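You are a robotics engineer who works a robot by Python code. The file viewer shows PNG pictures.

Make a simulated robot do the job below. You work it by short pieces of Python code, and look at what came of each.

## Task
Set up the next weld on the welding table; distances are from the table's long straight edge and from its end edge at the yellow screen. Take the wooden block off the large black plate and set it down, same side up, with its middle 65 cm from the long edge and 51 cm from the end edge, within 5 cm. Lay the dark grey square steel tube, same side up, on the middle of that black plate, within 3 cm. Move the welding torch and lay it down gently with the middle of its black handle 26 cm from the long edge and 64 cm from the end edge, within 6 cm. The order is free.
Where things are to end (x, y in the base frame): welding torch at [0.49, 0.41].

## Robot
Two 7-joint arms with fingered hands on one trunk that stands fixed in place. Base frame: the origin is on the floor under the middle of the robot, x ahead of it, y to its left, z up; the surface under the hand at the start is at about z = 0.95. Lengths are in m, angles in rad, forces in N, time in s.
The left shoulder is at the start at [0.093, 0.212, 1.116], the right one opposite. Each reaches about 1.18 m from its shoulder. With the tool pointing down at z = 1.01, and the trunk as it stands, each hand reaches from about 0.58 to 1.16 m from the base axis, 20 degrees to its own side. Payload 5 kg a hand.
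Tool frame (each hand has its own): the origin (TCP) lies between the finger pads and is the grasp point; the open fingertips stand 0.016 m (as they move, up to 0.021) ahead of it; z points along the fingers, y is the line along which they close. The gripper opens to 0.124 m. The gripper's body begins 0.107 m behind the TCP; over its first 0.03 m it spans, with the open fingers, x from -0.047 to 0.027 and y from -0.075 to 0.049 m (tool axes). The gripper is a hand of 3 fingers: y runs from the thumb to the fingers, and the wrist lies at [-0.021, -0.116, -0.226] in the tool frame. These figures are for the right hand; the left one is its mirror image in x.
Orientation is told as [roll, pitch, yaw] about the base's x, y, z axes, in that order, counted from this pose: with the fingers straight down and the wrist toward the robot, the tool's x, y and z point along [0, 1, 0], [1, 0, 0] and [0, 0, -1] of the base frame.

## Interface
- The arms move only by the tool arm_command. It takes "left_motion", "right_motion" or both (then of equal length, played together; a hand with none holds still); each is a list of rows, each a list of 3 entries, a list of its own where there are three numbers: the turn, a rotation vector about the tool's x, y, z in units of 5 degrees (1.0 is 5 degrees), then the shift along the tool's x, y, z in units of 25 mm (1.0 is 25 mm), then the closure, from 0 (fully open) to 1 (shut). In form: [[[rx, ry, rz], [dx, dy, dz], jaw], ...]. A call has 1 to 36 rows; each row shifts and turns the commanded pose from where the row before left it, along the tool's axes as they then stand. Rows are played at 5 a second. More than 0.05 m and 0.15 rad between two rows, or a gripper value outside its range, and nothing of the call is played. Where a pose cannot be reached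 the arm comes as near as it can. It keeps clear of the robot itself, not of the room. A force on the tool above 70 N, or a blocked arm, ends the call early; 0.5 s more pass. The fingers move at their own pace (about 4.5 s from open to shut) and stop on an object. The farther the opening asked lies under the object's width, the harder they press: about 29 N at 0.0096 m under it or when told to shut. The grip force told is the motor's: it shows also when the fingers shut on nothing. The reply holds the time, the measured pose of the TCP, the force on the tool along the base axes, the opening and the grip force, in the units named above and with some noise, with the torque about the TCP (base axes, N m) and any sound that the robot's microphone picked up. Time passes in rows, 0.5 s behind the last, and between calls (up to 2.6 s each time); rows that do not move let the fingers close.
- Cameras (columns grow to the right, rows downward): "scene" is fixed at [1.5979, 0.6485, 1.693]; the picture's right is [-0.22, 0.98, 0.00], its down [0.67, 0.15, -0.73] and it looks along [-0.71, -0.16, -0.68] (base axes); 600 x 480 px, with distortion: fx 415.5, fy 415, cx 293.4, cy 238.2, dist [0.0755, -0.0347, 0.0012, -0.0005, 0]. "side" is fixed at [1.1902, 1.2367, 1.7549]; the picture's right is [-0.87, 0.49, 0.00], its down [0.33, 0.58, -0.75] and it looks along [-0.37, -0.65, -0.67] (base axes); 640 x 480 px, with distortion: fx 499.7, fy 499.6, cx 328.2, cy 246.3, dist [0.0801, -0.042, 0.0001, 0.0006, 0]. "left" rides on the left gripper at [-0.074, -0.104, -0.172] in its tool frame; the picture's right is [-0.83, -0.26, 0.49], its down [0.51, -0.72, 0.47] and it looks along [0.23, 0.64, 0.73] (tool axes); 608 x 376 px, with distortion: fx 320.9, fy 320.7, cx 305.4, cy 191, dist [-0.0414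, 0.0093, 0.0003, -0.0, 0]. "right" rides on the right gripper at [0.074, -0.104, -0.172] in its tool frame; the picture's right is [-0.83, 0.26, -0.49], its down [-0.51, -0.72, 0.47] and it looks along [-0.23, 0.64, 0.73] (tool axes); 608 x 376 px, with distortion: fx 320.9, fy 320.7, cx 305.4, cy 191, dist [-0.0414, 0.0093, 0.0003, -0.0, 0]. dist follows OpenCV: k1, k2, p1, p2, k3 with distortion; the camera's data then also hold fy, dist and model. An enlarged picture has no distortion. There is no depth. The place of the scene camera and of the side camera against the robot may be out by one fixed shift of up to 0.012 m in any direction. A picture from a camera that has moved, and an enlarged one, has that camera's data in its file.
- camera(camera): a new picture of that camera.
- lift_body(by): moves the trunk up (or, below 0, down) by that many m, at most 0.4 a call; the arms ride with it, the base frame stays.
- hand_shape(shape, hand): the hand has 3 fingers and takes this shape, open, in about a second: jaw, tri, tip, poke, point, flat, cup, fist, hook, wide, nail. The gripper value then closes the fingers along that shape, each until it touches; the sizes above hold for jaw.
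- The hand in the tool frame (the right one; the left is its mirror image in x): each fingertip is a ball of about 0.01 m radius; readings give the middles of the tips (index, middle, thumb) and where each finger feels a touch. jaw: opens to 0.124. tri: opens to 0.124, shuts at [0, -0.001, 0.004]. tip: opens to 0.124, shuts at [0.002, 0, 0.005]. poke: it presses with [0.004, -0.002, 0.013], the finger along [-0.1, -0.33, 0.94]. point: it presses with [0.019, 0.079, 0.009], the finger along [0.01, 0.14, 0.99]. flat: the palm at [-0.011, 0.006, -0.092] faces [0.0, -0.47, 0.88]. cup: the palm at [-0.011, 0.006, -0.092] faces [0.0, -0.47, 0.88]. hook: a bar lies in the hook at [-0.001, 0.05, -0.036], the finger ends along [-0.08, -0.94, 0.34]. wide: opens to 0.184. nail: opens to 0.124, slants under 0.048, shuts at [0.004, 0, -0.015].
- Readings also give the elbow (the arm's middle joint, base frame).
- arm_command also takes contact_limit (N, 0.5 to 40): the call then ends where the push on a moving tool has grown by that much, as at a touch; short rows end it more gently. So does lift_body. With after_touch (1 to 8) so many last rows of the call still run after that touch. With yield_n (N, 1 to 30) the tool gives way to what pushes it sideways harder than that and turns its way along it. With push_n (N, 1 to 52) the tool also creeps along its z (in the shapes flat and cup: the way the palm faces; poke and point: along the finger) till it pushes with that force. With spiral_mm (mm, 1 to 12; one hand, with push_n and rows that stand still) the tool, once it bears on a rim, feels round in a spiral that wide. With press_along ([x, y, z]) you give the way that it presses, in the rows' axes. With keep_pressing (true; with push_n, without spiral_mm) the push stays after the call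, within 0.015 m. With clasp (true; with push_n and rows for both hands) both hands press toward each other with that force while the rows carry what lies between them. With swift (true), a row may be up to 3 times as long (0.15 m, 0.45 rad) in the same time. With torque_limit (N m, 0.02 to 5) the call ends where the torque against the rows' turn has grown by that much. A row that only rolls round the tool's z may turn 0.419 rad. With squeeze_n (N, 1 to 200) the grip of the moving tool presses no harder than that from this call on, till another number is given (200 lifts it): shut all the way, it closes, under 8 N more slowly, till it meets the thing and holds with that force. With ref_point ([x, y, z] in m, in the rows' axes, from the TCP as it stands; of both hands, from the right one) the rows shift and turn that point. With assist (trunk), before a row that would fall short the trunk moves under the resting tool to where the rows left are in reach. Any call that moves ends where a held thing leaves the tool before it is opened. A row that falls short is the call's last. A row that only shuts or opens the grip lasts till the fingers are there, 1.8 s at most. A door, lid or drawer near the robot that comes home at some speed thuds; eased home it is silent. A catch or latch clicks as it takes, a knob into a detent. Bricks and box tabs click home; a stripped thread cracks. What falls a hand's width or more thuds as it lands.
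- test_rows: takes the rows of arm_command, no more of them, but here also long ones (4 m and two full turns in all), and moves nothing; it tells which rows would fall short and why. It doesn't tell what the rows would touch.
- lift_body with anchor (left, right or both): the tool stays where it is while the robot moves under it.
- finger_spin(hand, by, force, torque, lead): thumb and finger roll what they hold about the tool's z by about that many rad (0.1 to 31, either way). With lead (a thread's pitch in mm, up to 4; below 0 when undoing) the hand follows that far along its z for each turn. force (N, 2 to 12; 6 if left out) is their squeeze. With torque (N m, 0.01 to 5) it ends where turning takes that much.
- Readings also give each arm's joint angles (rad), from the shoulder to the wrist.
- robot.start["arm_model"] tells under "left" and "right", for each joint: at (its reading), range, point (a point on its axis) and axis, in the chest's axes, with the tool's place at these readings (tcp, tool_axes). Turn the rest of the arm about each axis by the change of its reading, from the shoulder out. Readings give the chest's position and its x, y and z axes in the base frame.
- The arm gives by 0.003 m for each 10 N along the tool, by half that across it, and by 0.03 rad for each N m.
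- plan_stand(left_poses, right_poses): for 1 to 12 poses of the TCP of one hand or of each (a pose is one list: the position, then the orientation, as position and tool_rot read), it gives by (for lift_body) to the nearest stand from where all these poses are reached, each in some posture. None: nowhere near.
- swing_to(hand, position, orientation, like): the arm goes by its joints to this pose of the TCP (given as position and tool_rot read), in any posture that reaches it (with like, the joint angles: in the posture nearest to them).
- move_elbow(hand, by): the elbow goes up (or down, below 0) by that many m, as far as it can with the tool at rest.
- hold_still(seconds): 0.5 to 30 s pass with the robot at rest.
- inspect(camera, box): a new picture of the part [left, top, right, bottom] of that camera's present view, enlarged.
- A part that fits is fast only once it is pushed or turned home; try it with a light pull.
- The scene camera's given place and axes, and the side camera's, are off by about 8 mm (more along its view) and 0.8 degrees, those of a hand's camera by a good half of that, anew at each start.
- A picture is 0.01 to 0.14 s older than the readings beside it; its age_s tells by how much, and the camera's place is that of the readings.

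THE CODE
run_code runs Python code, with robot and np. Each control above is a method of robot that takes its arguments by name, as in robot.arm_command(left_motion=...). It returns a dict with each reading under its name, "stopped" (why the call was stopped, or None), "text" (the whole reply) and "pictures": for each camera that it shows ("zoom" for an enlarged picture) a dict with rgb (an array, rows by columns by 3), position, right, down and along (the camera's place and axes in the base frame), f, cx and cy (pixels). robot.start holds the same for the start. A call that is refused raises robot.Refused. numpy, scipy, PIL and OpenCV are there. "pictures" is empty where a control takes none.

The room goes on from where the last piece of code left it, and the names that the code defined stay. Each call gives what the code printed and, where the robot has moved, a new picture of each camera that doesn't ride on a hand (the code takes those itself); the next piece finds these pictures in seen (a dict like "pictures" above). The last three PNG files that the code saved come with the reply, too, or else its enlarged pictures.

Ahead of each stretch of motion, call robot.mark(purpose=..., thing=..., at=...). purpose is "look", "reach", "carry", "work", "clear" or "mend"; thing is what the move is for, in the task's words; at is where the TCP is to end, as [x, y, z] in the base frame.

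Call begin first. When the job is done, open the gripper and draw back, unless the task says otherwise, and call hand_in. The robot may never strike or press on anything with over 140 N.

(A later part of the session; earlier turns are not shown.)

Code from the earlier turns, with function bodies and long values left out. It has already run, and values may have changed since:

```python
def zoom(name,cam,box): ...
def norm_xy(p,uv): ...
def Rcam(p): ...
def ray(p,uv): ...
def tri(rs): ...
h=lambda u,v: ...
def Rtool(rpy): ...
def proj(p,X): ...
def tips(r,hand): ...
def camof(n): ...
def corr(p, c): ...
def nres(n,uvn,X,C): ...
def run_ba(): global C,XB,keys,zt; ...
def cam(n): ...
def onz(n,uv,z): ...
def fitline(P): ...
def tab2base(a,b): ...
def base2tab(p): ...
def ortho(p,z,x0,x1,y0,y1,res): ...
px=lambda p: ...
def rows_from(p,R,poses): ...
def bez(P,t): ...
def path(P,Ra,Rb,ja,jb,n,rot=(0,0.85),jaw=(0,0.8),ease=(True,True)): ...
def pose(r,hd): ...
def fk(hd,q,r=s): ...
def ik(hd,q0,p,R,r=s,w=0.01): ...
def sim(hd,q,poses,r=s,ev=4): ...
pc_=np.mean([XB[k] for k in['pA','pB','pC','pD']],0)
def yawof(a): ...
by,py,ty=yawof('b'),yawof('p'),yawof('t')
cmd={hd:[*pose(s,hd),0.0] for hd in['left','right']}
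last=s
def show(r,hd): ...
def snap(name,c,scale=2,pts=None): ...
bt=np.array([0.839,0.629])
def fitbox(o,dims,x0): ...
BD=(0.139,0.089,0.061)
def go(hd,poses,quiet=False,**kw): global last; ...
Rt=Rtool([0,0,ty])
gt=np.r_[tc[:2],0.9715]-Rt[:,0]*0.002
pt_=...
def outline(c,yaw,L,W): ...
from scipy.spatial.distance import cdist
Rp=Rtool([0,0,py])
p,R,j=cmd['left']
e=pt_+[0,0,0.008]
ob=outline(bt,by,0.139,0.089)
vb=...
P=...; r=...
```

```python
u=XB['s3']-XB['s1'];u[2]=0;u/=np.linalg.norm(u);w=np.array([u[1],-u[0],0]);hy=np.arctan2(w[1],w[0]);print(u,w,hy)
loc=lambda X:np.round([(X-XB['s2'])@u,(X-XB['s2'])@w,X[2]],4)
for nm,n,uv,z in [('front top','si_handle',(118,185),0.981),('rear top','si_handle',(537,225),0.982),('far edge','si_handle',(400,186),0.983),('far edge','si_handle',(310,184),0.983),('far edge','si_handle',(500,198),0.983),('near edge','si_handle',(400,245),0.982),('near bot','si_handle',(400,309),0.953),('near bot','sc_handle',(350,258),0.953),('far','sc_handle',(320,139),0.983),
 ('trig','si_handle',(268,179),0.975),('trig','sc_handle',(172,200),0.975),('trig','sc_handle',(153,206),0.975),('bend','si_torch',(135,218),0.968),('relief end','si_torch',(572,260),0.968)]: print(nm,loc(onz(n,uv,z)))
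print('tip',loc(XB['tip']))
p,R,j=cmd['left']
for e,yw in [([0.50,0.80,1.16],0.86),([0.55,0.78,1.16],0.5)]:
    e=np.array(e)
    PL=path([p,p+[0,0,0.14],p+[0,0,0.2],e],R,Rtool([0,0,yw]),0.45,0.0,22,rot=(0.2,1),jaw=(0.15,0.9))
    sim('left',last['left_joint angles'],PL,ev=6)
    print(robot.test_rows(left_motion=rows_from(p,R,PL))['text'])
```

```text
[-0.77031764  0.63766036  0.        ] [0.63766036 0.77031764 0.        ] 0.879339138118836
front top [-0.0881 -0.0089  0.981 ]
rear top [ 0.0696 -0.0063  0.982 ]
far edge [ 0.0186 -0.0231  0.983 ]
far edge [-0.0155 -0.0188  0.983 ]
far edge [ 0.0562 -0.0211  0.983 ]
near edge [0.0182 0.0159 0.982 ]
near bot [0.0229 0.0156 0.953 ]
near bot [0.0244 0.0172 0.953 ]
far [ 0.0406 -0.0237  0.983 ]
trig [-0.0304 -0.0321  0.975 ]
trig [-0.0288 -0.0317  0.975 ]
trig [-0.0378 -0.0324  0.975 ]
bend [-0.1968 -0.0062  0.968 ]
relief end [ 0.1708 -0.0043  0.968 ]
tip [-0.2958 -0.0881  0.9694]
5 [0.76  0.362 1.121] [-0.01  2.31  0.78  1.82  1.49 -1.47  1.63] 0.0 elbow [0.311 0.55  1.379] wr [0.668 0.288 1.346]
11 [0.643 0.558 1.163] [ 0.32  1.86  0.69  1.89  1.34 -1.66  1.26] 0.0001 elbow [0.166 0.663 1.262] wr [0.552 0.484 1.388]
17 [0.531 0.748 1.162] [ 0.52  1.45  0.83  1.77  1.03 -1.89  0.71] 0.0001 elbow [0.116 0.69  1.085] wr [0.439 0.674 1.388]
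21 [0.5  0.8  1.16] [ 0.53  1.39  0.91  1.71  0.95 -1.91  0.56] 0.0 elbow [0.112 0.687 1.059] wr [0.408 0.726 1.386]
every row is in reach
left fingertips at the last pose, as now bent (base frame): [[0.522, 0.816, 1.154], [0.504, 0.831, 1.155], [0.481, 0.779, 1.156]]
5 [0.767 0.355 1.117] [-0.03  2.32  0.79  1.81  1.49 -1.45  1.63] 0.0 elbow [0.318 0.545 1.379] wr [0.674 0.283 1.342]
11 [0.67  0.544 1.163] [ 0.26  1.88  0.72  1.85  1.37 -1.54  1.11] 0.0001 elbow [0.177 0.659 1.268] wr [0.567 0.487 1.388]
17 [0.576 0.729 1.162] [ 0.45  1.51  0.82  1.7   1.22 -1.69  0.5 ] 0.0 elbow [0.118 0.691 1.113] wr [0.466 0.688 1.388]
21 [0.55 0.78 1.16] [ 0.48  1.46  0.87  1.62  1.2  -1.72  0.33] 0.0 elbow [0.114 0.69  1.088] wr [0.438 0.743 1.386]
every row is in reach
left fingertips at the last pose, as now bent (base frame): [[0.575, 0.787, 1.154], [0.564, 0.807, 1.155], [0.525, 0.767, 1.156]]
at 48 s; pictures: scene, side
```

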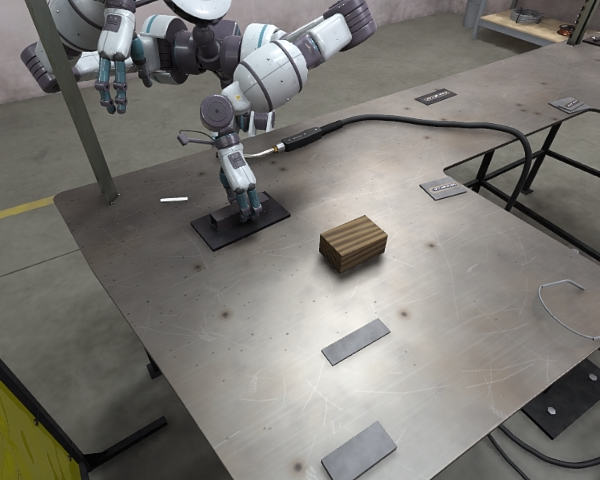

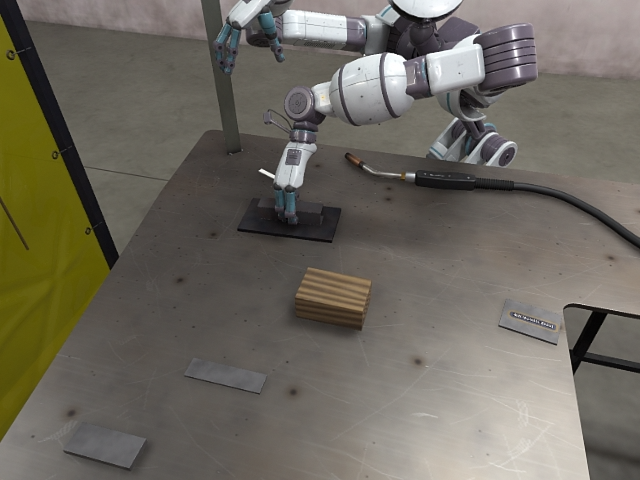

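```python
p,R,j=cmd['left']
eL=np.array([0.53,0.76,1.25])
PL=path([p,p+[0,0,0.14],p+[0,0,0.2],eL],R,Rtool([0,0,0.3]),0.45,0.0,22,rot=(0.2,1),jaw=(0.15,0.9))
sim('left',last['left_joint angles'],PL,ev=6)
cmd['right']=[*pose(last,'right'),0.0]
pr,Rr,_=cmd['right']
Rh=Rtool([0,0,hy])
gh=XB['s2']+0.018*u-0.003*w;gh[2]=0.9700
look=gh-0.06*u+[0,0,0.10]
PR=path([pr,[0.50,0.26,1.17],look],Rr,Rh,0,0.3,18,rot=(0,0.9))
PD=path([look,gh+[0,0,0.07],gh+[0,0,0.05],gh],Rh,Rh,0.3,0.45,10)
sim('right',last['right_joint angles'],PR+PD,ev=6)
N=30
PL2=PL+[PL[-1]]*(N-len(PL));PR2=[(pr,Rr,0)]*(N-len(PR))+PR
print(robot.test_rows(left_motion=rows_from(p,R,PL2),right_motion=rows_from(pr,Rr,PR2))['text'])
hm=XB['s2']-0.009*u-0.003*w;print('handle mid',hm,base2tab(hm))
ht=np.array([0.503,0.408]);ph=gh+np.r_[ht-hm[:2],0]
ext=PD[1::3]+[PD[-1],(ph+[0,0,0.03],Rh,0.7),(ph,Rh,0.7)]
print(robot.test_rows(left_motion=rows_from(p,R,PL2+[PL[-1]]*len(ext)),right_motion=rows_from(pr,Rr,PR2+ext))['text'])
```

```text
5 [0.766 0.352 1.122] [-0.02  2.32  0.79  1.81  1.49 -1.46  1.62] 0.0 elbow [0.318 0.544 1.381] wr [0.672 0.28  1.347]
11 [0.663 0.53  1.205] [ 0.28  1.91  0.77  1.83  1.44 -1.55  1.01] 0.0001 elbow [0.176 0.655 1.28 ] wr [0.555 0.483 1.431]
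17 [0.559 0.71  1.242] [ 0.5   1.61  0.86  1.62  1.39 -1.73  0.34] 0.0 elbow [0.122 0.688 1.162] wr [0.443 0.689 1.468]
21 [0.53 0.76 1.25] [ 0.54  1.58  0.9   1.51  1.39 -1.77  0.16] 0.0 elbow [0.119 0.69  1.149] wr [0.413 0.746 1.476]
5 [0.622 0.161 1.21 ] [ 2.27  0.15 -0.95  1.83  1.15 -1.98  1.14] 0.0 elbow [ 0.567 -0.255  1.184] wr [0.518 0.106 1.436]
11 [0.463 0.293 1.132] [ 2.19 -0.08 -1.03  1.99  1.16 -1.86  1.15] 0.0 elbow [ 0.568 -0.144  1.144] wr [0.39  0.201 1.357]
17 [0.371 0.373 1.07 ] [ 2.15 -0.25 -1.15  2.    1.08 -1.78  1.2 ] 0.0 elbow [ 0.55  -0.062  1.121] wr [0.313 0.27  1.296]
23 [0.327 0.409 1.014] [ 2.12 -0.34 -1.27  1.99  1.   -1.75  1.29] 0.0 elbow [ 0.534 -0.021  1.101] wr [0.269 0.306 1.24 ]
27 [0.324 0.411 0.97 ] [ 2.07 -0.33 -1.36  2.01  0.94 -1.71  1.32] 0.0 elbow [ 0.534 -0.025  1.079] wr [0.267 0.308 1.196]
every row is in reach
left fingertips at the last pose, as now bent (base frame): [[0.556, 0.762, 1.244], [0.549, 0.784, 1.245], [0.503, 0.752, 1.246]]
right fingertips at the last pose, as now bent (base frame): [[0.409, 0.432, 1.066], [0.429, 0.417, 1.065], [0.325, 0.316, 1.068]]
handle mid [0.34521392 0.39369063 0.98522434] (np.float64(0.13246760971075566), np.float64(0.7664942819263447))
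every row is in reach
left fingertips at the last pose, as now bent (base frame): [[0.556, 0.762, 1.244], [0.549, 0.784, 1.245], [0.503, 0.752, 1.246]]
right fingertips at the last pose, as now bent (base frame): [[0.52, 0.484, 0.966], [0.54, 0.469, 0.965], [0.436, 0.369, 0.968]]
at 48 s; pictures: scene, side
```

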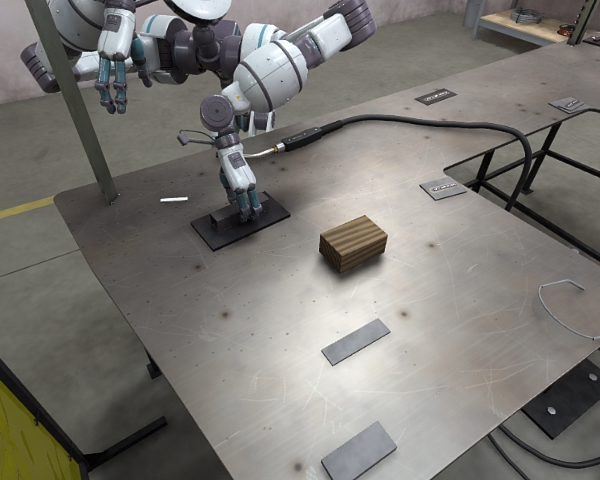

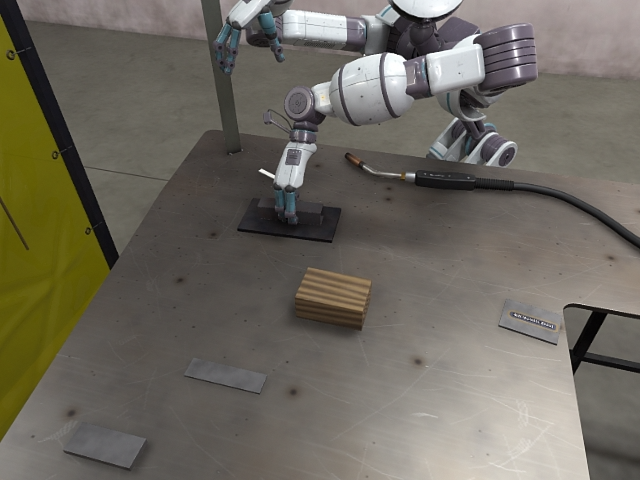

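```python
p,R,j=cmd['left']
robot.mark(purpose='clear',thing='dark grey square steel tube',at=eL.tolist())
r=go('left',[(p,R,0.45)],quiet=True)
print(r['left_opening'],r['left_position'],r['left_contact_force'],r['left_fingertips'],r.get('left_touch'))
if r['left_opening']>0.052 and not r.get('left_touch'):
    r=go('left',PL)
    t=robot.test_rows(right_motion=rows_from(pr,Rr,PR+PD))['text'];print(t)
    if r['stopped'] is None and 'every row' in t:
        robot.mark(purpose='reach',thing='welding torch',at=gh.tolist())
        r=go('right',PR)
        snap('r_1','right',pts=[XB['s1'],XB['s2'],XB['s3'],gh-0.02*w-[0,0,0.004],XB['tip']]);
```

```text
0.0666 [0.7839, 0.319, 0.9804] [0.5, 0.5, 0.1] [[-0.0074, 0.0444, 0.0048], [0.0161, 0.0439, 0.0042], [0.0004, -0.0448, 0.0036]] None
stopped None t 54.1
   left_position: [0.5295, 0.7605, 1.2497]
   left_tool_rot: [-0.002, 0.002, 0.303]
   left_contact_force: [0.1, 0.0, -0.1]
   left_torque: [-0.01, -0.01, 0.01]
   left_opening: 0.1183
   left_gripper_force: 0.1
   left_shape: jaw
   left_fingertips: [[-0.0093, 0.0698, 0.0037], [0.015, 0.0724, 0.0049], [-0.0006, -0.0733, 0.0024]]
   left_joint angles: [0.613, 1.588, 0.824, 1.508, 1.391, -1.768, 0.157]
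   left_elbow: [0.1171, 0.6902, 1.1532]
   left joints allow a turn about the tool's z of: [1.571, -2.618]
   trunk travel left (down, up): [-0.306, 0.258]
   chest position: [0.0761, -0.0001, 1.1265]
   chest axes: [[0.8221, 0.0, -0.5693], [0.0, 1.0, -0.0001], [0.5693, 0.0001, 0.8221]]
every row is in reach
right fingertips at the last pose, as now bent (base frame): [[0.363, 0.47, 0.966], [0.382, 0.455, 0.965], [0.278, 0.354, 0.968]]
stopped None t 58.2
   right_position: [0.3701, 0.369, 1.0694]
   right_tool_rot: [-0.002, -0.002, 0.878]
   right_contact_force: [-0.3, -0.2, -0.1]
   right_torque: [-0.02, 0.01, 0.06]
   right_opening: 0.0879
   right_gripper_force: 0.0
   right_shape: jaw
   right_fingertips: [[0.0085, 0.0524, 0.0052], [-0.0153, 0.0534, 0.0051], [0.0008, -0.054, 0.0044]]
   right_joint angles: [2.691, -0.099, -1.463, 2.004, 1.415, -1.225, 1.381]
   right_elbow: [0.5047, -0.129, 1.3535]
   right joints allow a turn about the tool's z of: [0.873, -2.618]
   trunk travel left (down, up): [-0.306, 0.258]
   chest position: [0.0761, -0.0003, 1.1264]
   chest axes: [[0.822, 0.0001, -0.5694], [0.0, 1.0, 0.0001], [0.5694, 0.0, 0.822]]
at 58 s; pictures: scene, side, r_1.png
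```

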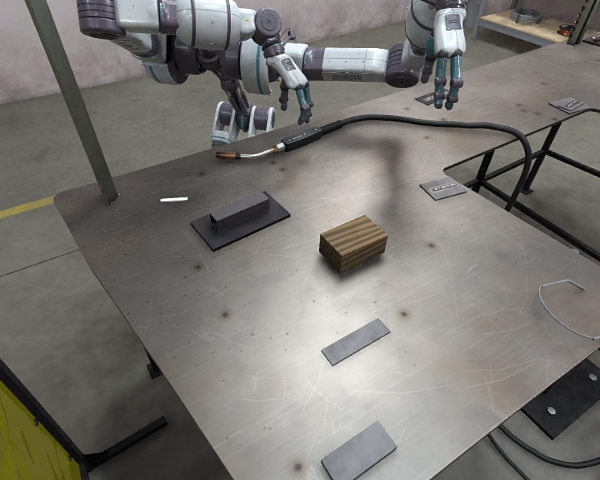

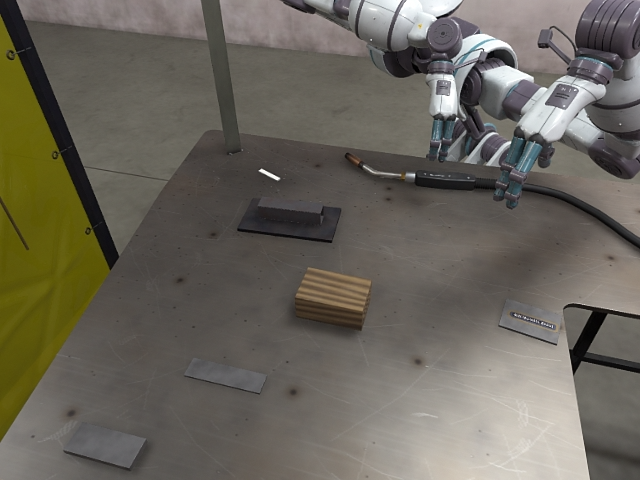

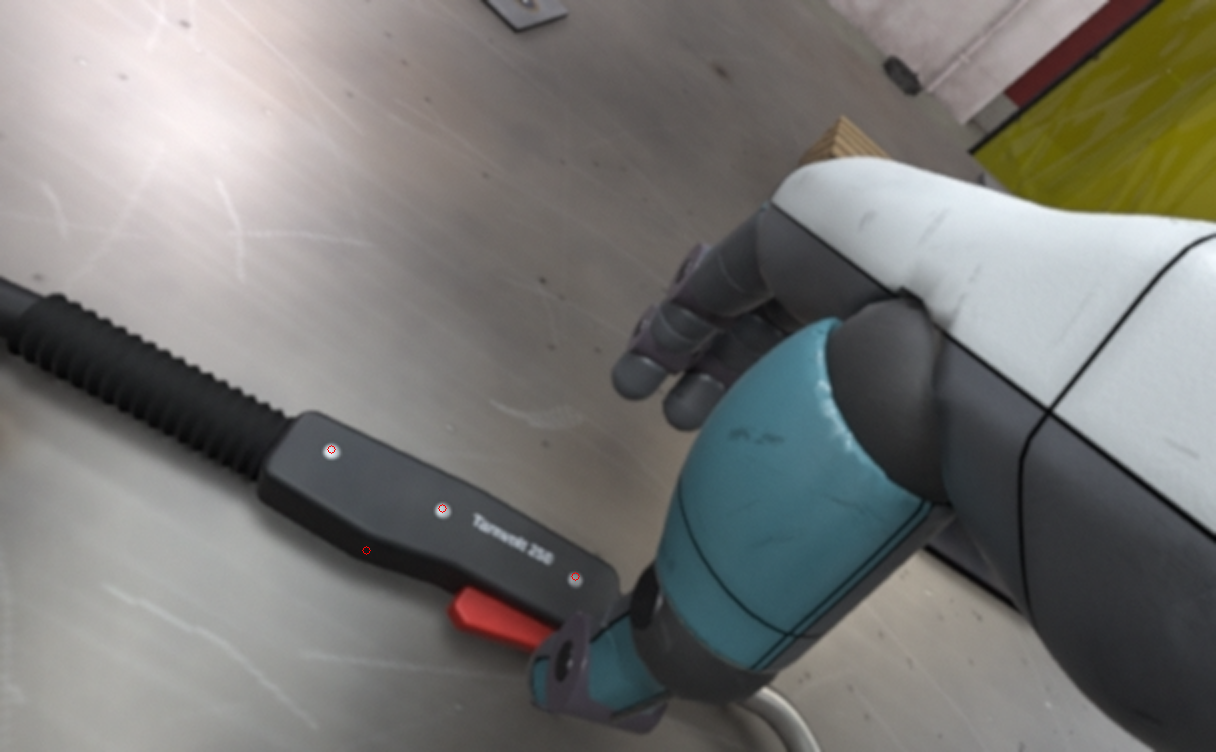

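```python
zoom('r_2','right',[110,190,330,340])
for nm,uv,z in [('ridge top',(375,540),0.983),('ridge bot',(365,561),0.954),('rear top',(264,472),0.983),('waist',(455,566),0.983),('trig end',(449,612),0.974),('trig end2',(466,588),0.974),('far',(400,452),0.983),('far',(320,412),0.983),('far',(480,490),0.983)]: print(nm,loc(onz('r_1',h(*uv),z)))
gh=XB['s2']+0.025*u-0.003*w;gh[2]=0.9705
ph=gh+np.r_[ht-hm[:2],0]
pm,Rm=pose(last,'right');print(pm-cmd['right'][0])
PD=path([pm,gh+[0,0,0.075],gh+[0,0,0.055],gh],Rh,Rh,0.3,0.45,11)
print(robot.test_rows(right_motion=rows_from(pm,Rh,PD+[(gh+[0,0,0.02],Rh,1),(ph+[0,0,0.02],Rh,1),(ph,Rh,1)]))['text'])
```

```text
r_2 {'position': array([0.2459, 0.3378, 1.2418]), 'right': array([ 0.804 , -0.3297,  0.4949]), 'down': array([-0.0695, -0.8785, -0.4725]), 'along': array([ 0.5906,  0.3456, -0.7293]), 'f': 790.1, 'cx': 519.2, 'cy': 2.4, 'age_s': 0.017, 'rgb': (378, 608, 3)}
ridge top [ 0.0175 -0.0236  0.983 ]
ridge bot [ 0.0153 -0.0234  0.954 ]
rear top [ 0.066  -0.0195  0.983 ]
waist [-0.0155 -0.0186  0.983 ]
trig end [-0.0228 -0.0333  0.974 ]
trig end2 [-0.0252 -0.0215  0.974 ]
far [0.0263 0.0144 0.983 ]
far [0.0622 0.0131 0.983 ]
far [-0.0115  0.0164  0.983 ]
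[-0.0005344  -0.00364784 -0.0006    ]
every row is in reach
right fingertips at the last pose, as now bent (base frame): [[0.505, 0.478, 0.966], [0.523, 0.463, 0.966], [0.443, 0.39, 0.967]]
at 58 s; pictures: scene, side, r_2.png
```

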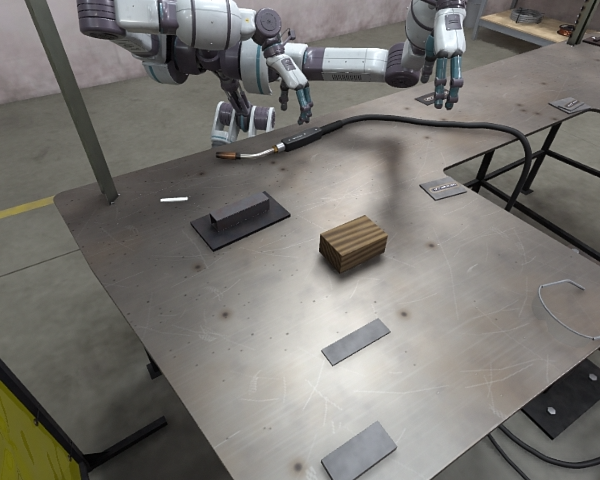

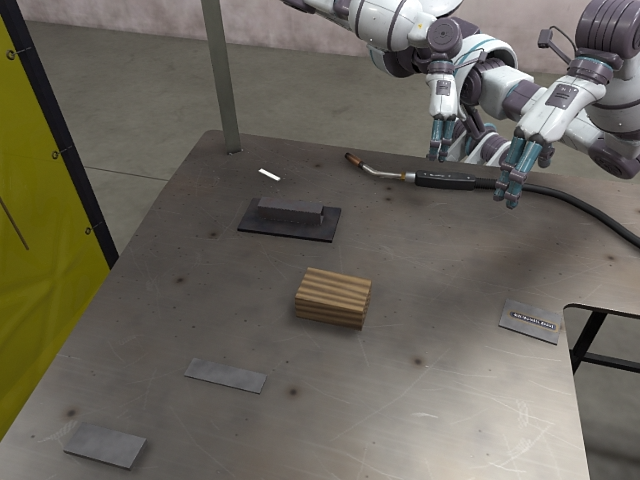

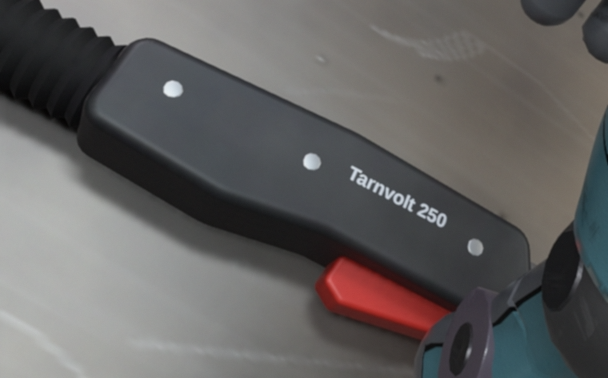

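```python
gh=XB['s2']+0.025*u-0.004*w;gh[2]=0.9705
ph=gh+np.r_[ht-hm[:2],0]
cmd['right']=[pm,Rh,0.3]
PD=path([pm,gh+[0,0,0.075],gh+[0,0,0.055],gh],Rh,Rh,0.3,0.47,11,jaw=(0,1))
robot.mark(purpose='reach',thing='welding torch',at=gh.tolist())
r=go('right',PD)
err=np.array(r['right_position'])-gh;print(err)
if r['stopped'] is None and np.linalg.norm(err)<0.005:
    r=go('right',[(gh,Rh,1.0)]*3)
snap('r_3','right',pts=[XB['s1'],XB['s2'],XB['s3']]);zoom('si_h2','side',[335,110,535,235]);
```

```text
stopped None t 60.6
   right_position: [0.3172, 0.416, 0.9712]
   right_tool_rot: [-0.001, -0.003, 0.88]
   right_contact_force: [0.5, -0.4, -0.6]
   right_torque: [-0.01, 0.0, 0.01]
   right_opening: 0.0671
   right_gripper_force: 0.1
   right_shape: jaw
   right_fingertips: [[0.0087, 0.043, 0.0048], [-0.0162, 0.0419, 0.0053], [0.0001, -0.0441, 0.0045]]
   right_joint angles: [2.651, -0.286, -1.58, 2.004, 1.25, -1.19, 1.593]
   right_elbow: [0.4922, -0.0418, 1.3207]
   right joints allow a turn about the tool's z of: [0.524, -2.269]
   trunk travel left (down, up): [-0.306, 0.258]
   chest position: [0.0762, -0.0001, 1.1264]
   chest axes: [[0.822, 0.0, -0.5695], [0.0, 1.0, -0.0001], [0.5695, 0.0, 0.822]]
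[-0.00118546  0.00139923  0.0007    ]
stopped None t 63.0
   right_position: [0.3176, 0.4161, 0.9708]
   right_tool_rot: [0.0, -0.002, 0.877]
   right_contact_force: [0.1, 0.3, 0.7]
   right_mean force: [0.41, 0.51, -0.13]
   right_torque: [-0.03, 0.02, -0.01]
   right_opening: 0.0337
   right_gripper_force: 29.4
   right_shape: jaw
   right_fingertips: [[0.0093, 0.0255, 0.0052], [-0.0161, 0.0282, 0.0035], [-0.0002, -0.0266, 0.0032]]
   right_touch: [[0.0087, 0.0202, 0.0048], [-0.0161, 0.0208, 0.0038], [0.0004, -0.0197, 0.0039]]
   right_joint angles: [2.651, -0.286, -1.58, 2.004, 1.25, -1.192, 1.593]
   right_elbow: [0.4922, -0.0418, 1.3207]
   right joints allow a turn about the tool's z of: [0.524, -2.269]
   trunk travel left (down, up): [-0.306, 0.258]
   chest position: [0.0763, 0.0, 1.1264]
   chest axes: [[0.8219, -0.0001, -0.5696], [0.0, 1.0, -0.0001], [0.5696, 0.0001, 0.8219]]
si_h2 {'position': array([1.1902, 1.2367, 1.7549]), 'right': array([-0.8698,  0.4935,  0.    ]), 'down': array([ 0.3287,  0.5793, -0.7459]), 'along': array([-0.3681, -0.6488, -0.666 ]), 'f': 1619.8, 'cx': -21.9, 'cy': 477.7, 'age_s': 0.092, 'rgb': (480, 640, 3)}
at 63 s; pictures: scene, side, r_3.png, si_h2.png
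```

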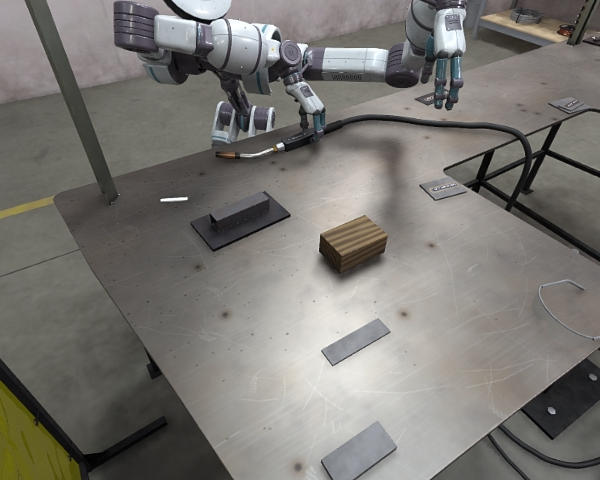

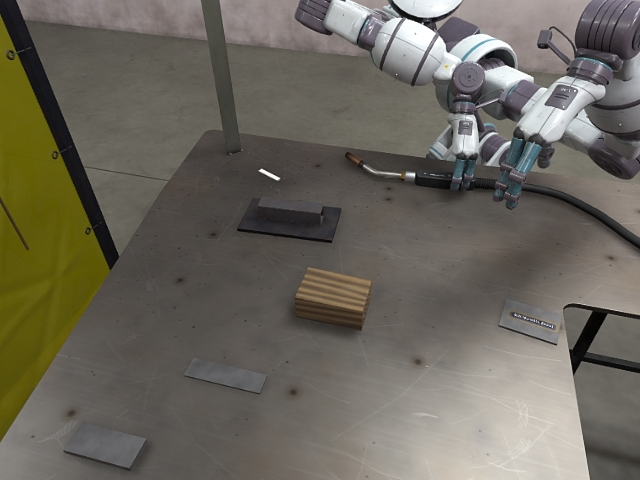

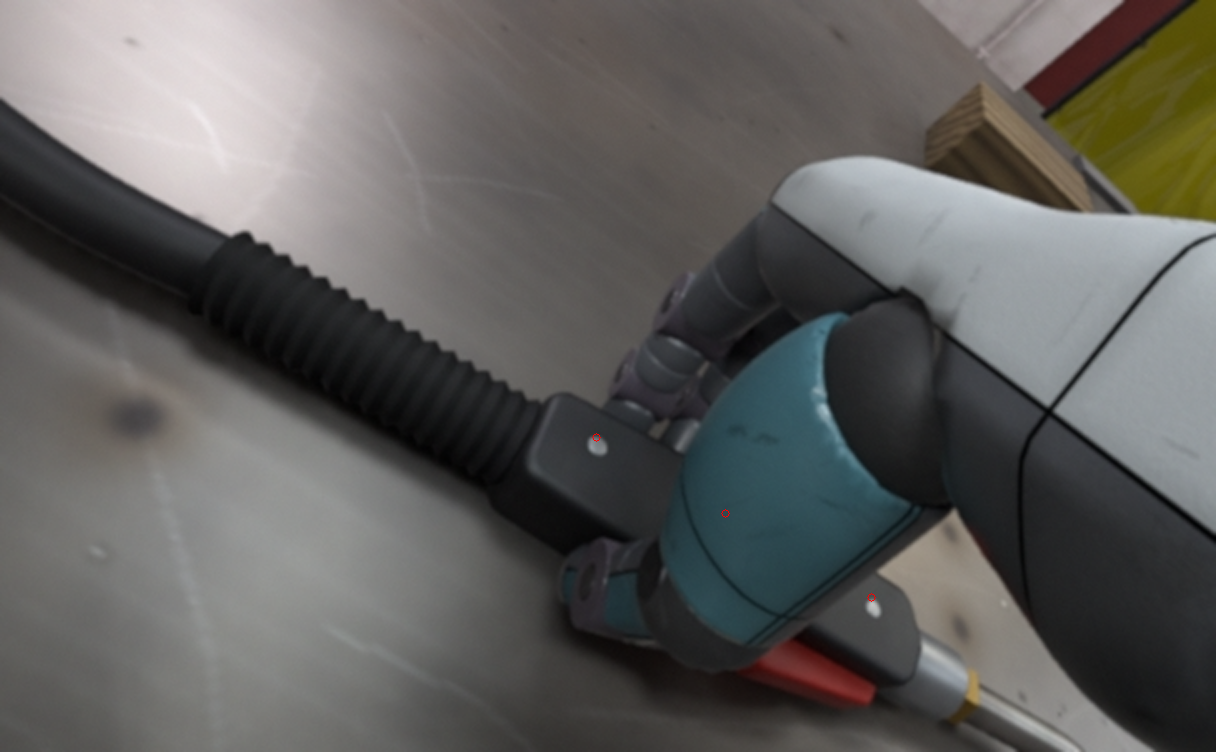

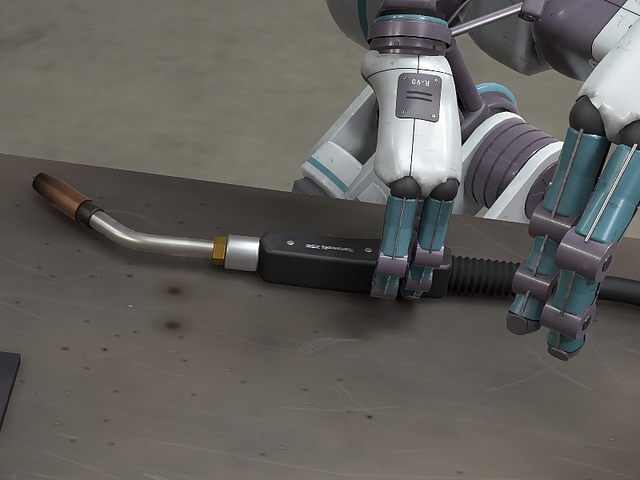

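```python
Rh2=Rtool([0,0,0.81])
ph=np.r_[ht,gh[2]]+0.034*Rh2[:,0]
robot.mark(purpose='carry',thing='welding torch',at=ph.tolist())
e=gh+[0.004,0,0.02]
r=go('right',path([gh,gh+[0,0,0.012],e],Rh,Rh,1,1,7))
snap('r_4','right');zoom('si_h2','side',[335,110,535,235]);zoom('sc_h2','scene',[205,90,365,190]);
```

```text
stopped None t 64.7
   right_position: [0.3226, 0.4174, 0.9909]
   right_tool_rot: [0.0, 0.0, 0.875]
   right_contact_force: [0.9, 0.4, -7.5]
   right_torque: [-0.11, 0.06, -0.06]
   right_opening: 0.0331
   right_gripper_force: 28.9
   right_shape: jaw
   right_fingertips: [[0.0093, 0.0255, 0.0052], [-0.0161, 0.0282, 0.0035], [0.0003, -0.0272, 0.0029]]
   right_touch: [[0.0083, 0.0199, 0.0049], [-0.0155, 0.0209, 0.0041], [0.001, -0.0202, 0.0033]]
   right_joint angles: [2.66, -0.271, -1.55, 1.99, 1.285, -1.204, 1.555]
   right_elbow: [0.4946, -0.0496, 1.3259]
   right joints allow a turn about the tool's z of: [0.524, -2.269]
   trunk travel left (down, up): [-0.306, 0.258]
   chest position: [0.0766, 0.0002, 1.1263]
   chest axes: [[0.8218, -0.0002, -0.5698], [0.0, 1.0, -0.0003], [0.5698, 0.0003, 0.8218]]
si_h2 {'position': array([1.1902, 1.2367, 1.7549]), 'right': array([-0.8698,  0.4935,  0.    ]), 'down': array([ 0.3287,  0.5793, -0.7459]), 'along': array([-0.3681, -0.6488, -0.666 ]), 'f': 1619.8, 'cx': -21.9, 'cy': 477.7, 'age_s': 0.065, 'rgb': (480, 640, 3)}
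sc_h2 {'position': array([1.5979, 0.6485, 1.693 ]), 'right': array([-0.2182,  0.9759,  0.    ]), 'down': array([ 0.6678,  0.1493, -0.7292]), 'along': array([-0.7117, -0.1591, -0.6843]), 'f': 1563.5, 'cx': 331.0, 'cy': 606.8, 'age_s': 0.041, 'rgb': (479, 600, 3)}
at 65 s; pictures: scene, side, r_4.png, si_h2.png, sc_h2.png
```

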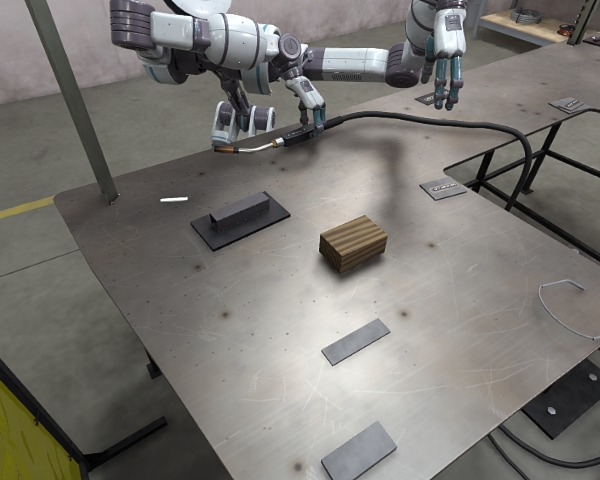

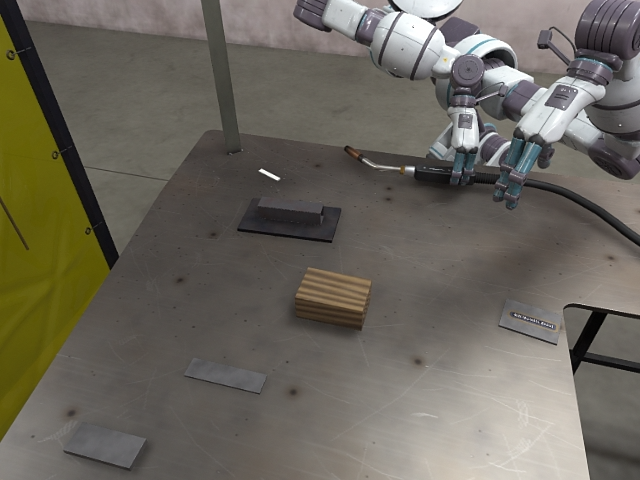

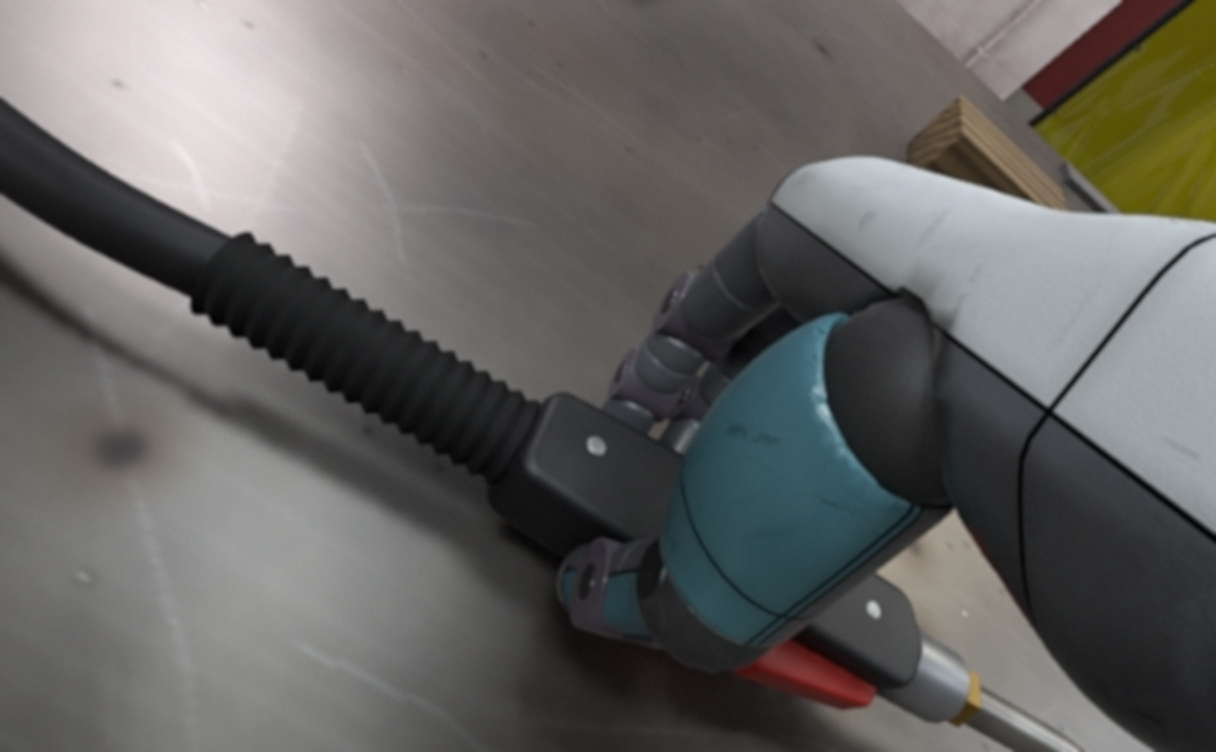

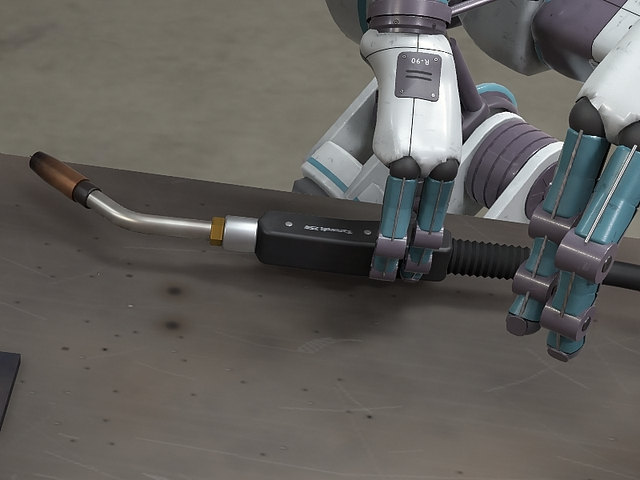

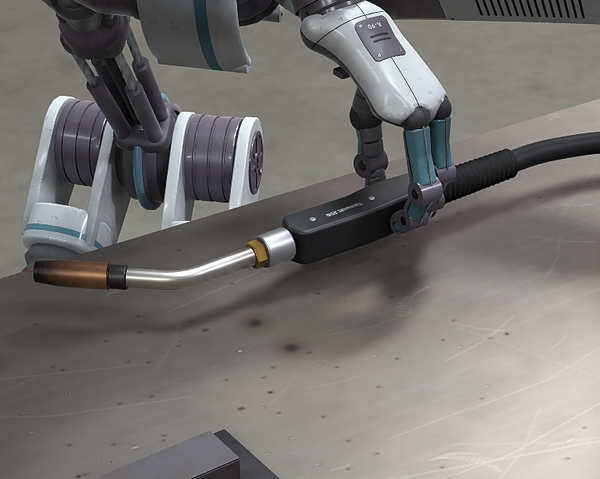

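```python
p,R,j=cmd['right']
e=ph+[0,0,0.007]
P=path([p,p+[0.03,0,0.006],e+[-0.02,0,0.016],e],R,Rh2,1,1,18,rot=(0,0.9))
t=robot.test_rows(right_motion=rows_from(p,R,P))['text'];print(t);assert 'every row' in t
robot.mark(purpose='carry',thing='welding torch',at=ph.tolist())
r=go('right',P)
if r['stopped'] is None:
    P=[(e-[0,0,0.0012*i],Rh2,1) for i in range(1,10)]
    r=go('right',P,contact_limit=6.0)
snap('r_5','right');zoom('sc_h3','scene',[190,100,370,230]);
```

```text
every row is in reach
right fingertips at the last pose, as now bent (base frame): [[0.49, 0.459, 0.973], [0.51, 0.443, 0.974], [0.459, 0.415, 0.975]]
stopped None t 68.6
   right_position: [0.4773, 0.4345, 0.9783]
   right_tool_rot: [0.004, 0.006, 0.815]
   right_contact_force: [-1.3, 2.1, -8.3]
   right_torque: [-0.08, 0.13, 0.25]
   right_opening: 0.033
   right_gripper_force: 28.6
   right_shape: jaw
   right_fingertips: [[0.0089, 0.0243, 0.0046], [-0.0151, 0.0289, 0.0049], [-0.0022, -0.0271, 0.003]]
   right_touch: [[0.0083, 0.0196, 0.0049], [-0.015, 0.0216, 0.0053], [-0.0023, -0.0189, 0.0033]]
   right_joint angles: [2.459, -0.185, -1.583, 1.765, 1.222, -1.208, 1.265]
   right_elbow: [0.5383, -0.091, 1.2433]
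   right joints allow a turn about the tool's z of: [0.873, -2.269]
   trunk travel left (down, up): [-0.306, 0.258]
   chest position: [0.0771, 0.0023, 1.1272]
   chest axes: [[0.822, -0.0003, -0.5695], [0.0, 1.0, -0.0005], [0.5695, 0.0004, 0.822]]
stopped stopped in row 9 (right hand): the force on the tool changed by as much as was asked; the commanded pose now lies on the row's line, as far along as the tool got t 70.8
   right_position: [0.4783, 0.4349, 0.9722]
   right_tool_rot: [0.002, 0.001, 0.822]
   right_contact_force: [-1.5, 0.4, -5.4]
   right_torque: [-0.05, 0.0, 0.43]
   right_opening: 0.033
   right_gripper_force: 29.0
   right_shape: jaw
   right_fingertips: [[0.0089, 0.0243, 0.0046], [-0.0142, 0.0293, 0.0049], [-0.0003, -0.0271, 0.0033]]
   right_touch: [[0.0084, 0.0201, 0.0048], [-0.0157, 0.0211, 0.0054], [-0.0008, -0.0197, 0.0028]]
   right_joint angles: [2.45, -0.185, -1.59, 1.766, 1.208, -1.203, 1.267]
   right_elbow: [0.5372, -0.091, 1.2406]
   right joints allow a turn about the tool's z of: [0.873, -2.269]
   trunk travel left (down, up): [-0.306, 0.257]
   chest position: [0.0772, 0.0009, 1.1268]
   chest axes: [[0.8223, -0.0001, -0.569], [0.0, 1.0, -0.0002], [0.569, 0.0002, 0.8223]]
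   stopped in row 9 (right hand): the force on the tool changed by as much as was asked; the commanded pose now lies on the row's line, as far along as the tool got
sc_h3 {'position': array([1.5979, 0.6485, 1.693 ]), 'right': array([-0.2182,  0.9759,  0.    ]), 'down': array([ 0.6678,  0.1493, -0.7292]), 'along': array([-0.7117, -0.1591, -0.6843]), 'f': 1390.0, 'cx': 344.3, 'cy': 483.0, 'age_s': 0.041, 'rgb': (479, 600, 3)}
at 71 s; pictures: scene, side, r_5.png, sc_h3.png
```

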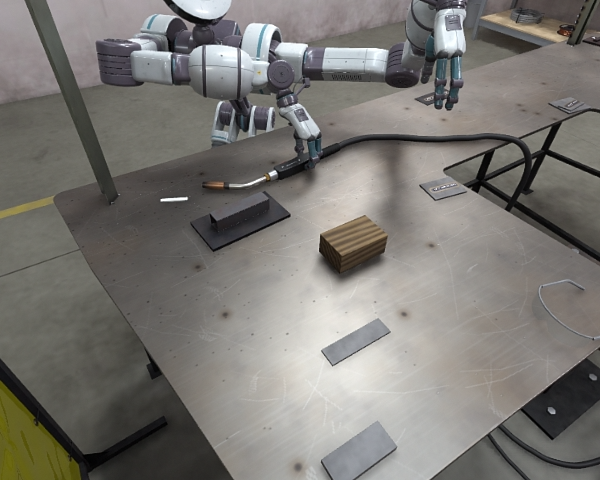

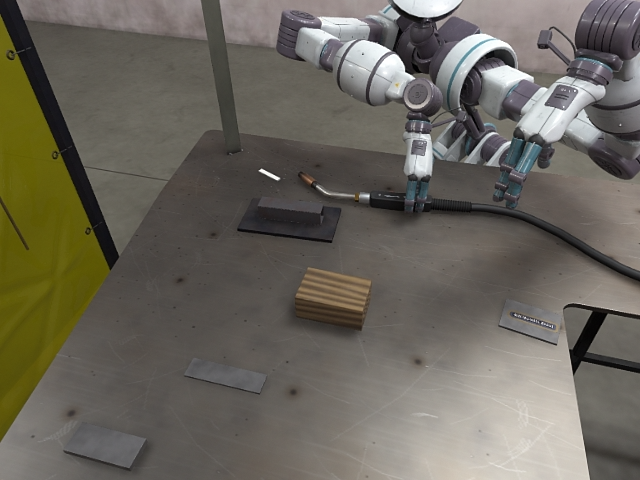

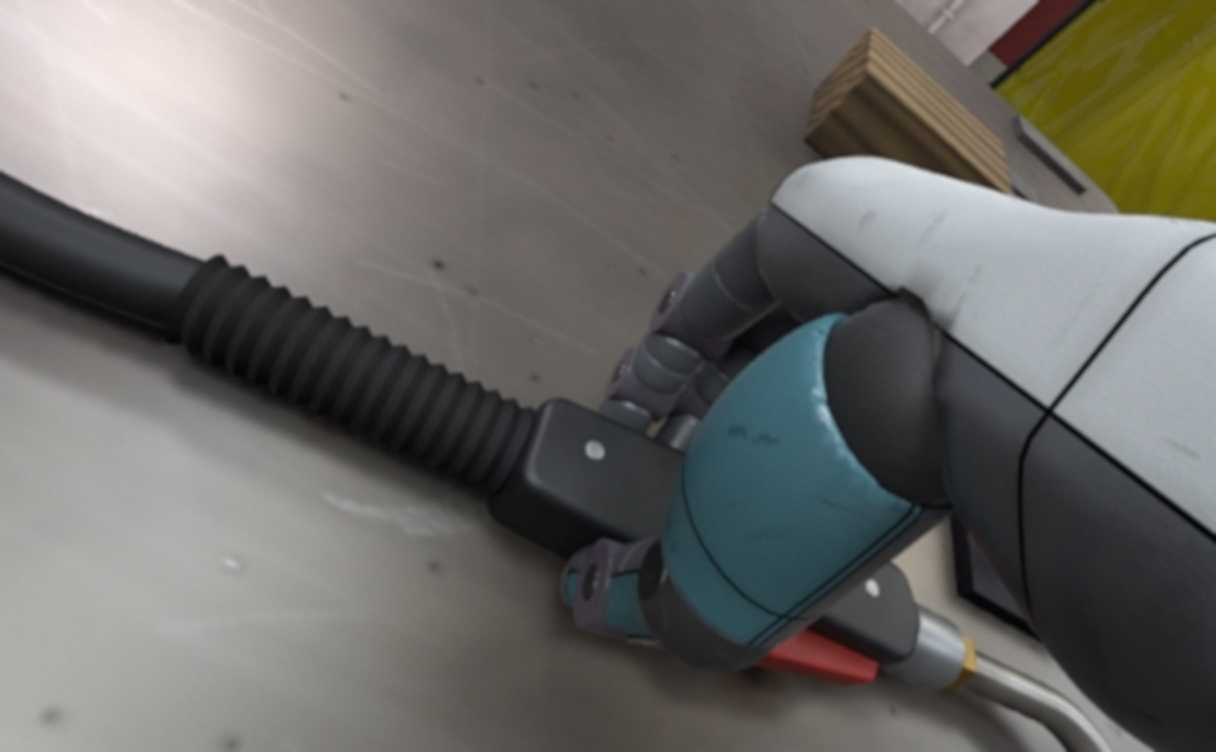

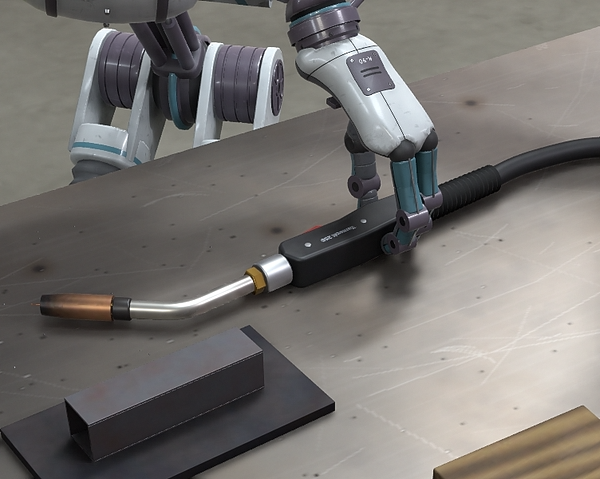

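```python
p,R,j=cmd['right']
Rh3=Rtool([0,0,0.88])
e=p-[0,0,0.0024]
P=path([p,e],R,Rh3,1,1,5,rot=(0,0.8),ease=(False,False))
r=go('right',P)
snap('r_6','right');
```

```text
stopped None t 72.0
   right_position: [0.4784, 0.4347, 0.9721]
   right_tool_rot: [0.0, -0.002, 0.888]
   right_contact_force: [-2.8, 1.5, -3.2]
   right_torque: [0.0, 0.04, 0.33]
   right_opening: 0.0322
   right_gripper_force: 29.7
   right_shape: jaw
   right_fingertips: [[0.0078, 0.0257, 0.0054], [-0.0144, 0.0273, 0.0041], [0.002, -0.0275, 0.0023]]
   right_touch: [[0.0075, 0.0185, 0.0057], [-0.0148, 0.0213, 0.0043], [0.001, -0.0191, 0.003]]
   right_joint angles: [2.438, -0.173, -1.587, 1.77, 1.213, -1.169, 1.196]
   right_elbow: [0.5439, -0.0926, 1.2337]
   right joints allow a turn about the tool's z of: [0.873, -2.094]
   trunk travel left (down, up): [-0.306, 0.257]
   chest position: [0.0769, 0.0008, 1.1269]
   chest axes: [[0.8225, -0.0001, -0.5688], [0.0, 1.0, -0.0002], [0.5688, 0.0002, 0.8225]]
at 72 s; pictures: scene, side, r_6.png
```

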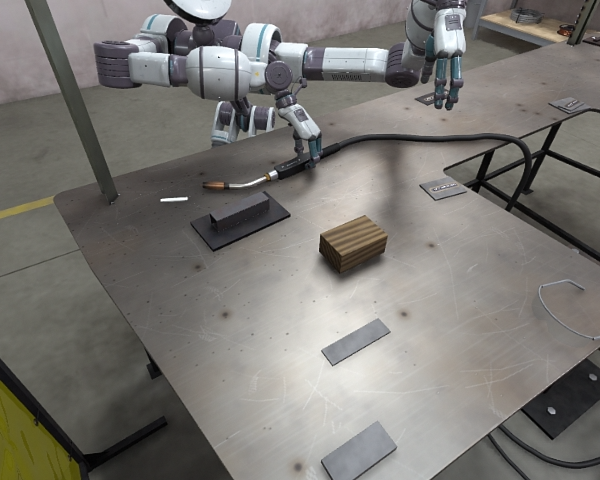

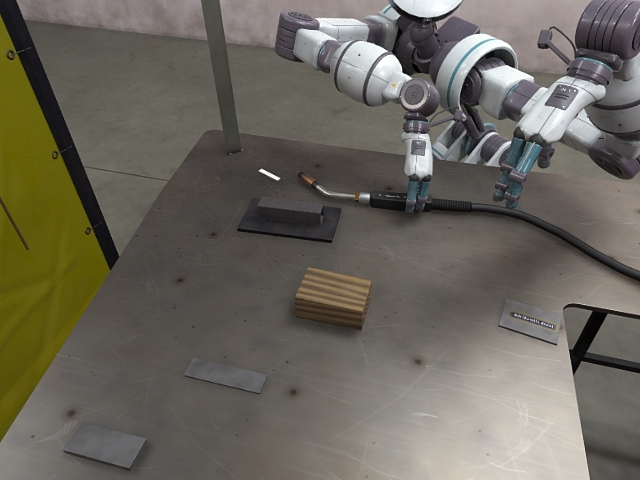

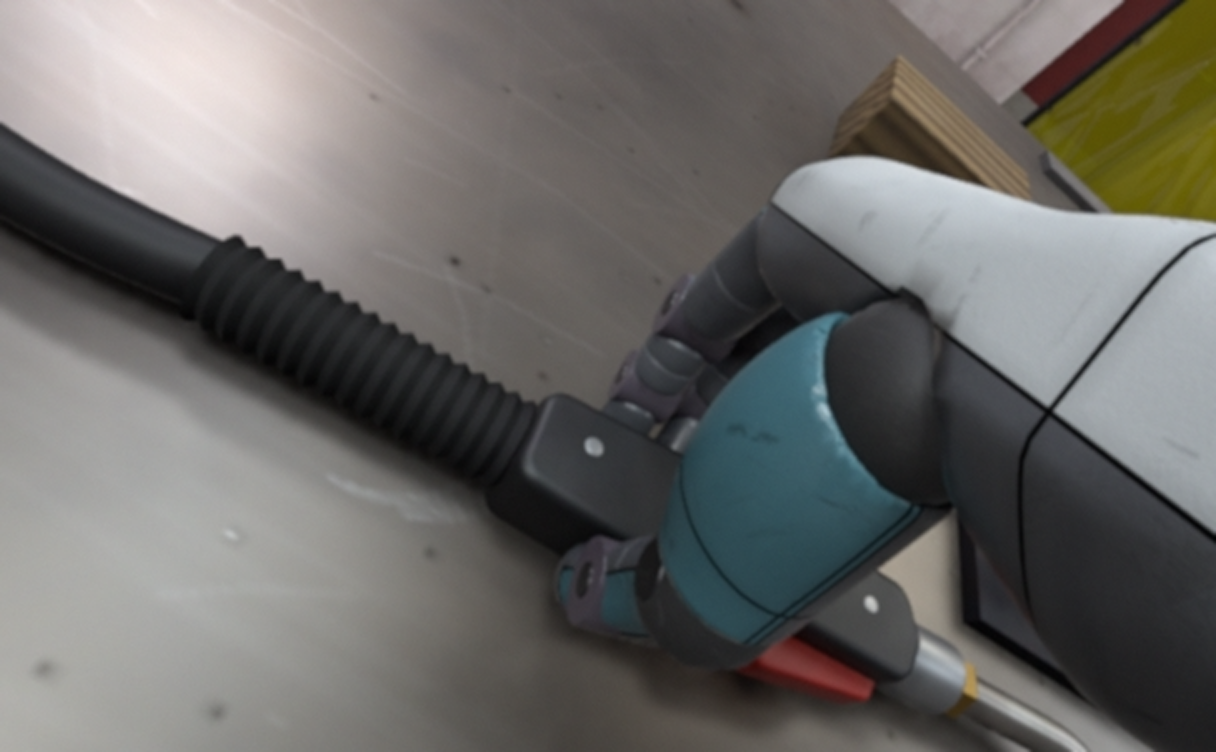

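```python
p,R,j=cmd['right']
eR=np.array([0.53,0.33,1.19])
robot.mark(purpose='clear',thing='welding torch',at=eR.tolist())
p1=p-[0,0,0.001]
r=go('right',[(p1,R,1.0),(p1,R,0.40)],quiet=True)
print(r['right_opening'],r['right_position'],r['right_contact_force'],r['right_fingertips'],r.get('right_touch'));print([l for l in r['text'].split('\n') if 'sound' in l or 'hear' in l])
if r['right_opening']>0.055 and not r.get('right_touch'):
    P=path([p1,p1+[0,0,0.09],p1+[0,0,0.15],eR],R,R,0.4,0.0,14,jaw=(0.05,0.6))
    t=robot.test_rows(right_motion=rows_from(p1,R,P))['text'];print(t)
    if 'every row' in t: r=go('right',P)
zoom('sc_f1','scene',[255,135,345,195]);zoom('si_f1','side',[350,175,460,235]);
```

```text
0.0744 [0.4787, 0.4328, 0.967] [0.4, -0.6, -0.5] [[0.0079, 0.0451, 0.0048], [-0.0158, 0.0479, 0.0044], [-0.0001, -0.048, 0.004]] None
[]
every row is in reach
right fingertips at the last pose, as now bent (base frame): [[0.553, 0.373, 1.184], [0.573, 0.359, 1.184], [0.5, 0.295, 1.185]]
stopped None t 77.0
   right_position: [0.5314, 0.3317, 1.1894]
   right_tool_rot: [0.001, -0.003, 0.88]
   right_contact_force: [-0.3, 0.4, -0.9]
   right_torque: [-0.02, -0.01, 0.03]
   right_opening: 0.1185
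   right_gripper_force: 0.0
   right_shape: jaw
   right_fingertips: [[0.0082, 0.0707, 0.004], [-0.0162, 0.0709, 0.006], [0.0008, -0.0718, 0.0026]]
   right_joint angles: [2.67, 0.065, -1.396, 1.724, 1.593, -1.257, 0.909]
   right_elbow: [0.5113, -0.2076, 1.3474]
   right joints allow a turn about the tool's z of: [1.571, -2.443]
   trunk travel left (down, up): [-0.306, 0.257]
   chest position: [0.0767, 0.0006, 1.1271]
   chest axes: [[0.8227, -0.0001, -0.5685], [0.0, 1.0, 0.0], [0.5685, 0.0, 0.8227]]
sc_f1 {'position': array([1.5979, 0.6485, 1.693 ]), 'right': array([-0.2182,  0.9759,  0.    ]), 'down': array([ 0.6678,  0.1493, -0.7292]), 'along': array([-0.7117, -0.1591, -0.6843]), 'f': 2772.6, 'cx': 255.9, 'cy': 727.0, 'age_s': 0.056, 'rgb': (479, 600, 3)}
si_f1 {'position': array([1.1902, 1.2367, 1.7549]), 'right': array([-0.8698,  0.4935,  0.    ]), 'down': array([ 0.3287,  0.5793, -0.7459]), 'along': array([-0.3681, -0.6488, -0.666 ]), 'f': 2927.6, 'cx': -127.6, 'cy': 481.4, 'age_s': 0.08, 'rgb': (480, 640, 3)}
at 77 s; pictures: scene, side, sc_f1.png, si_f1.png
```

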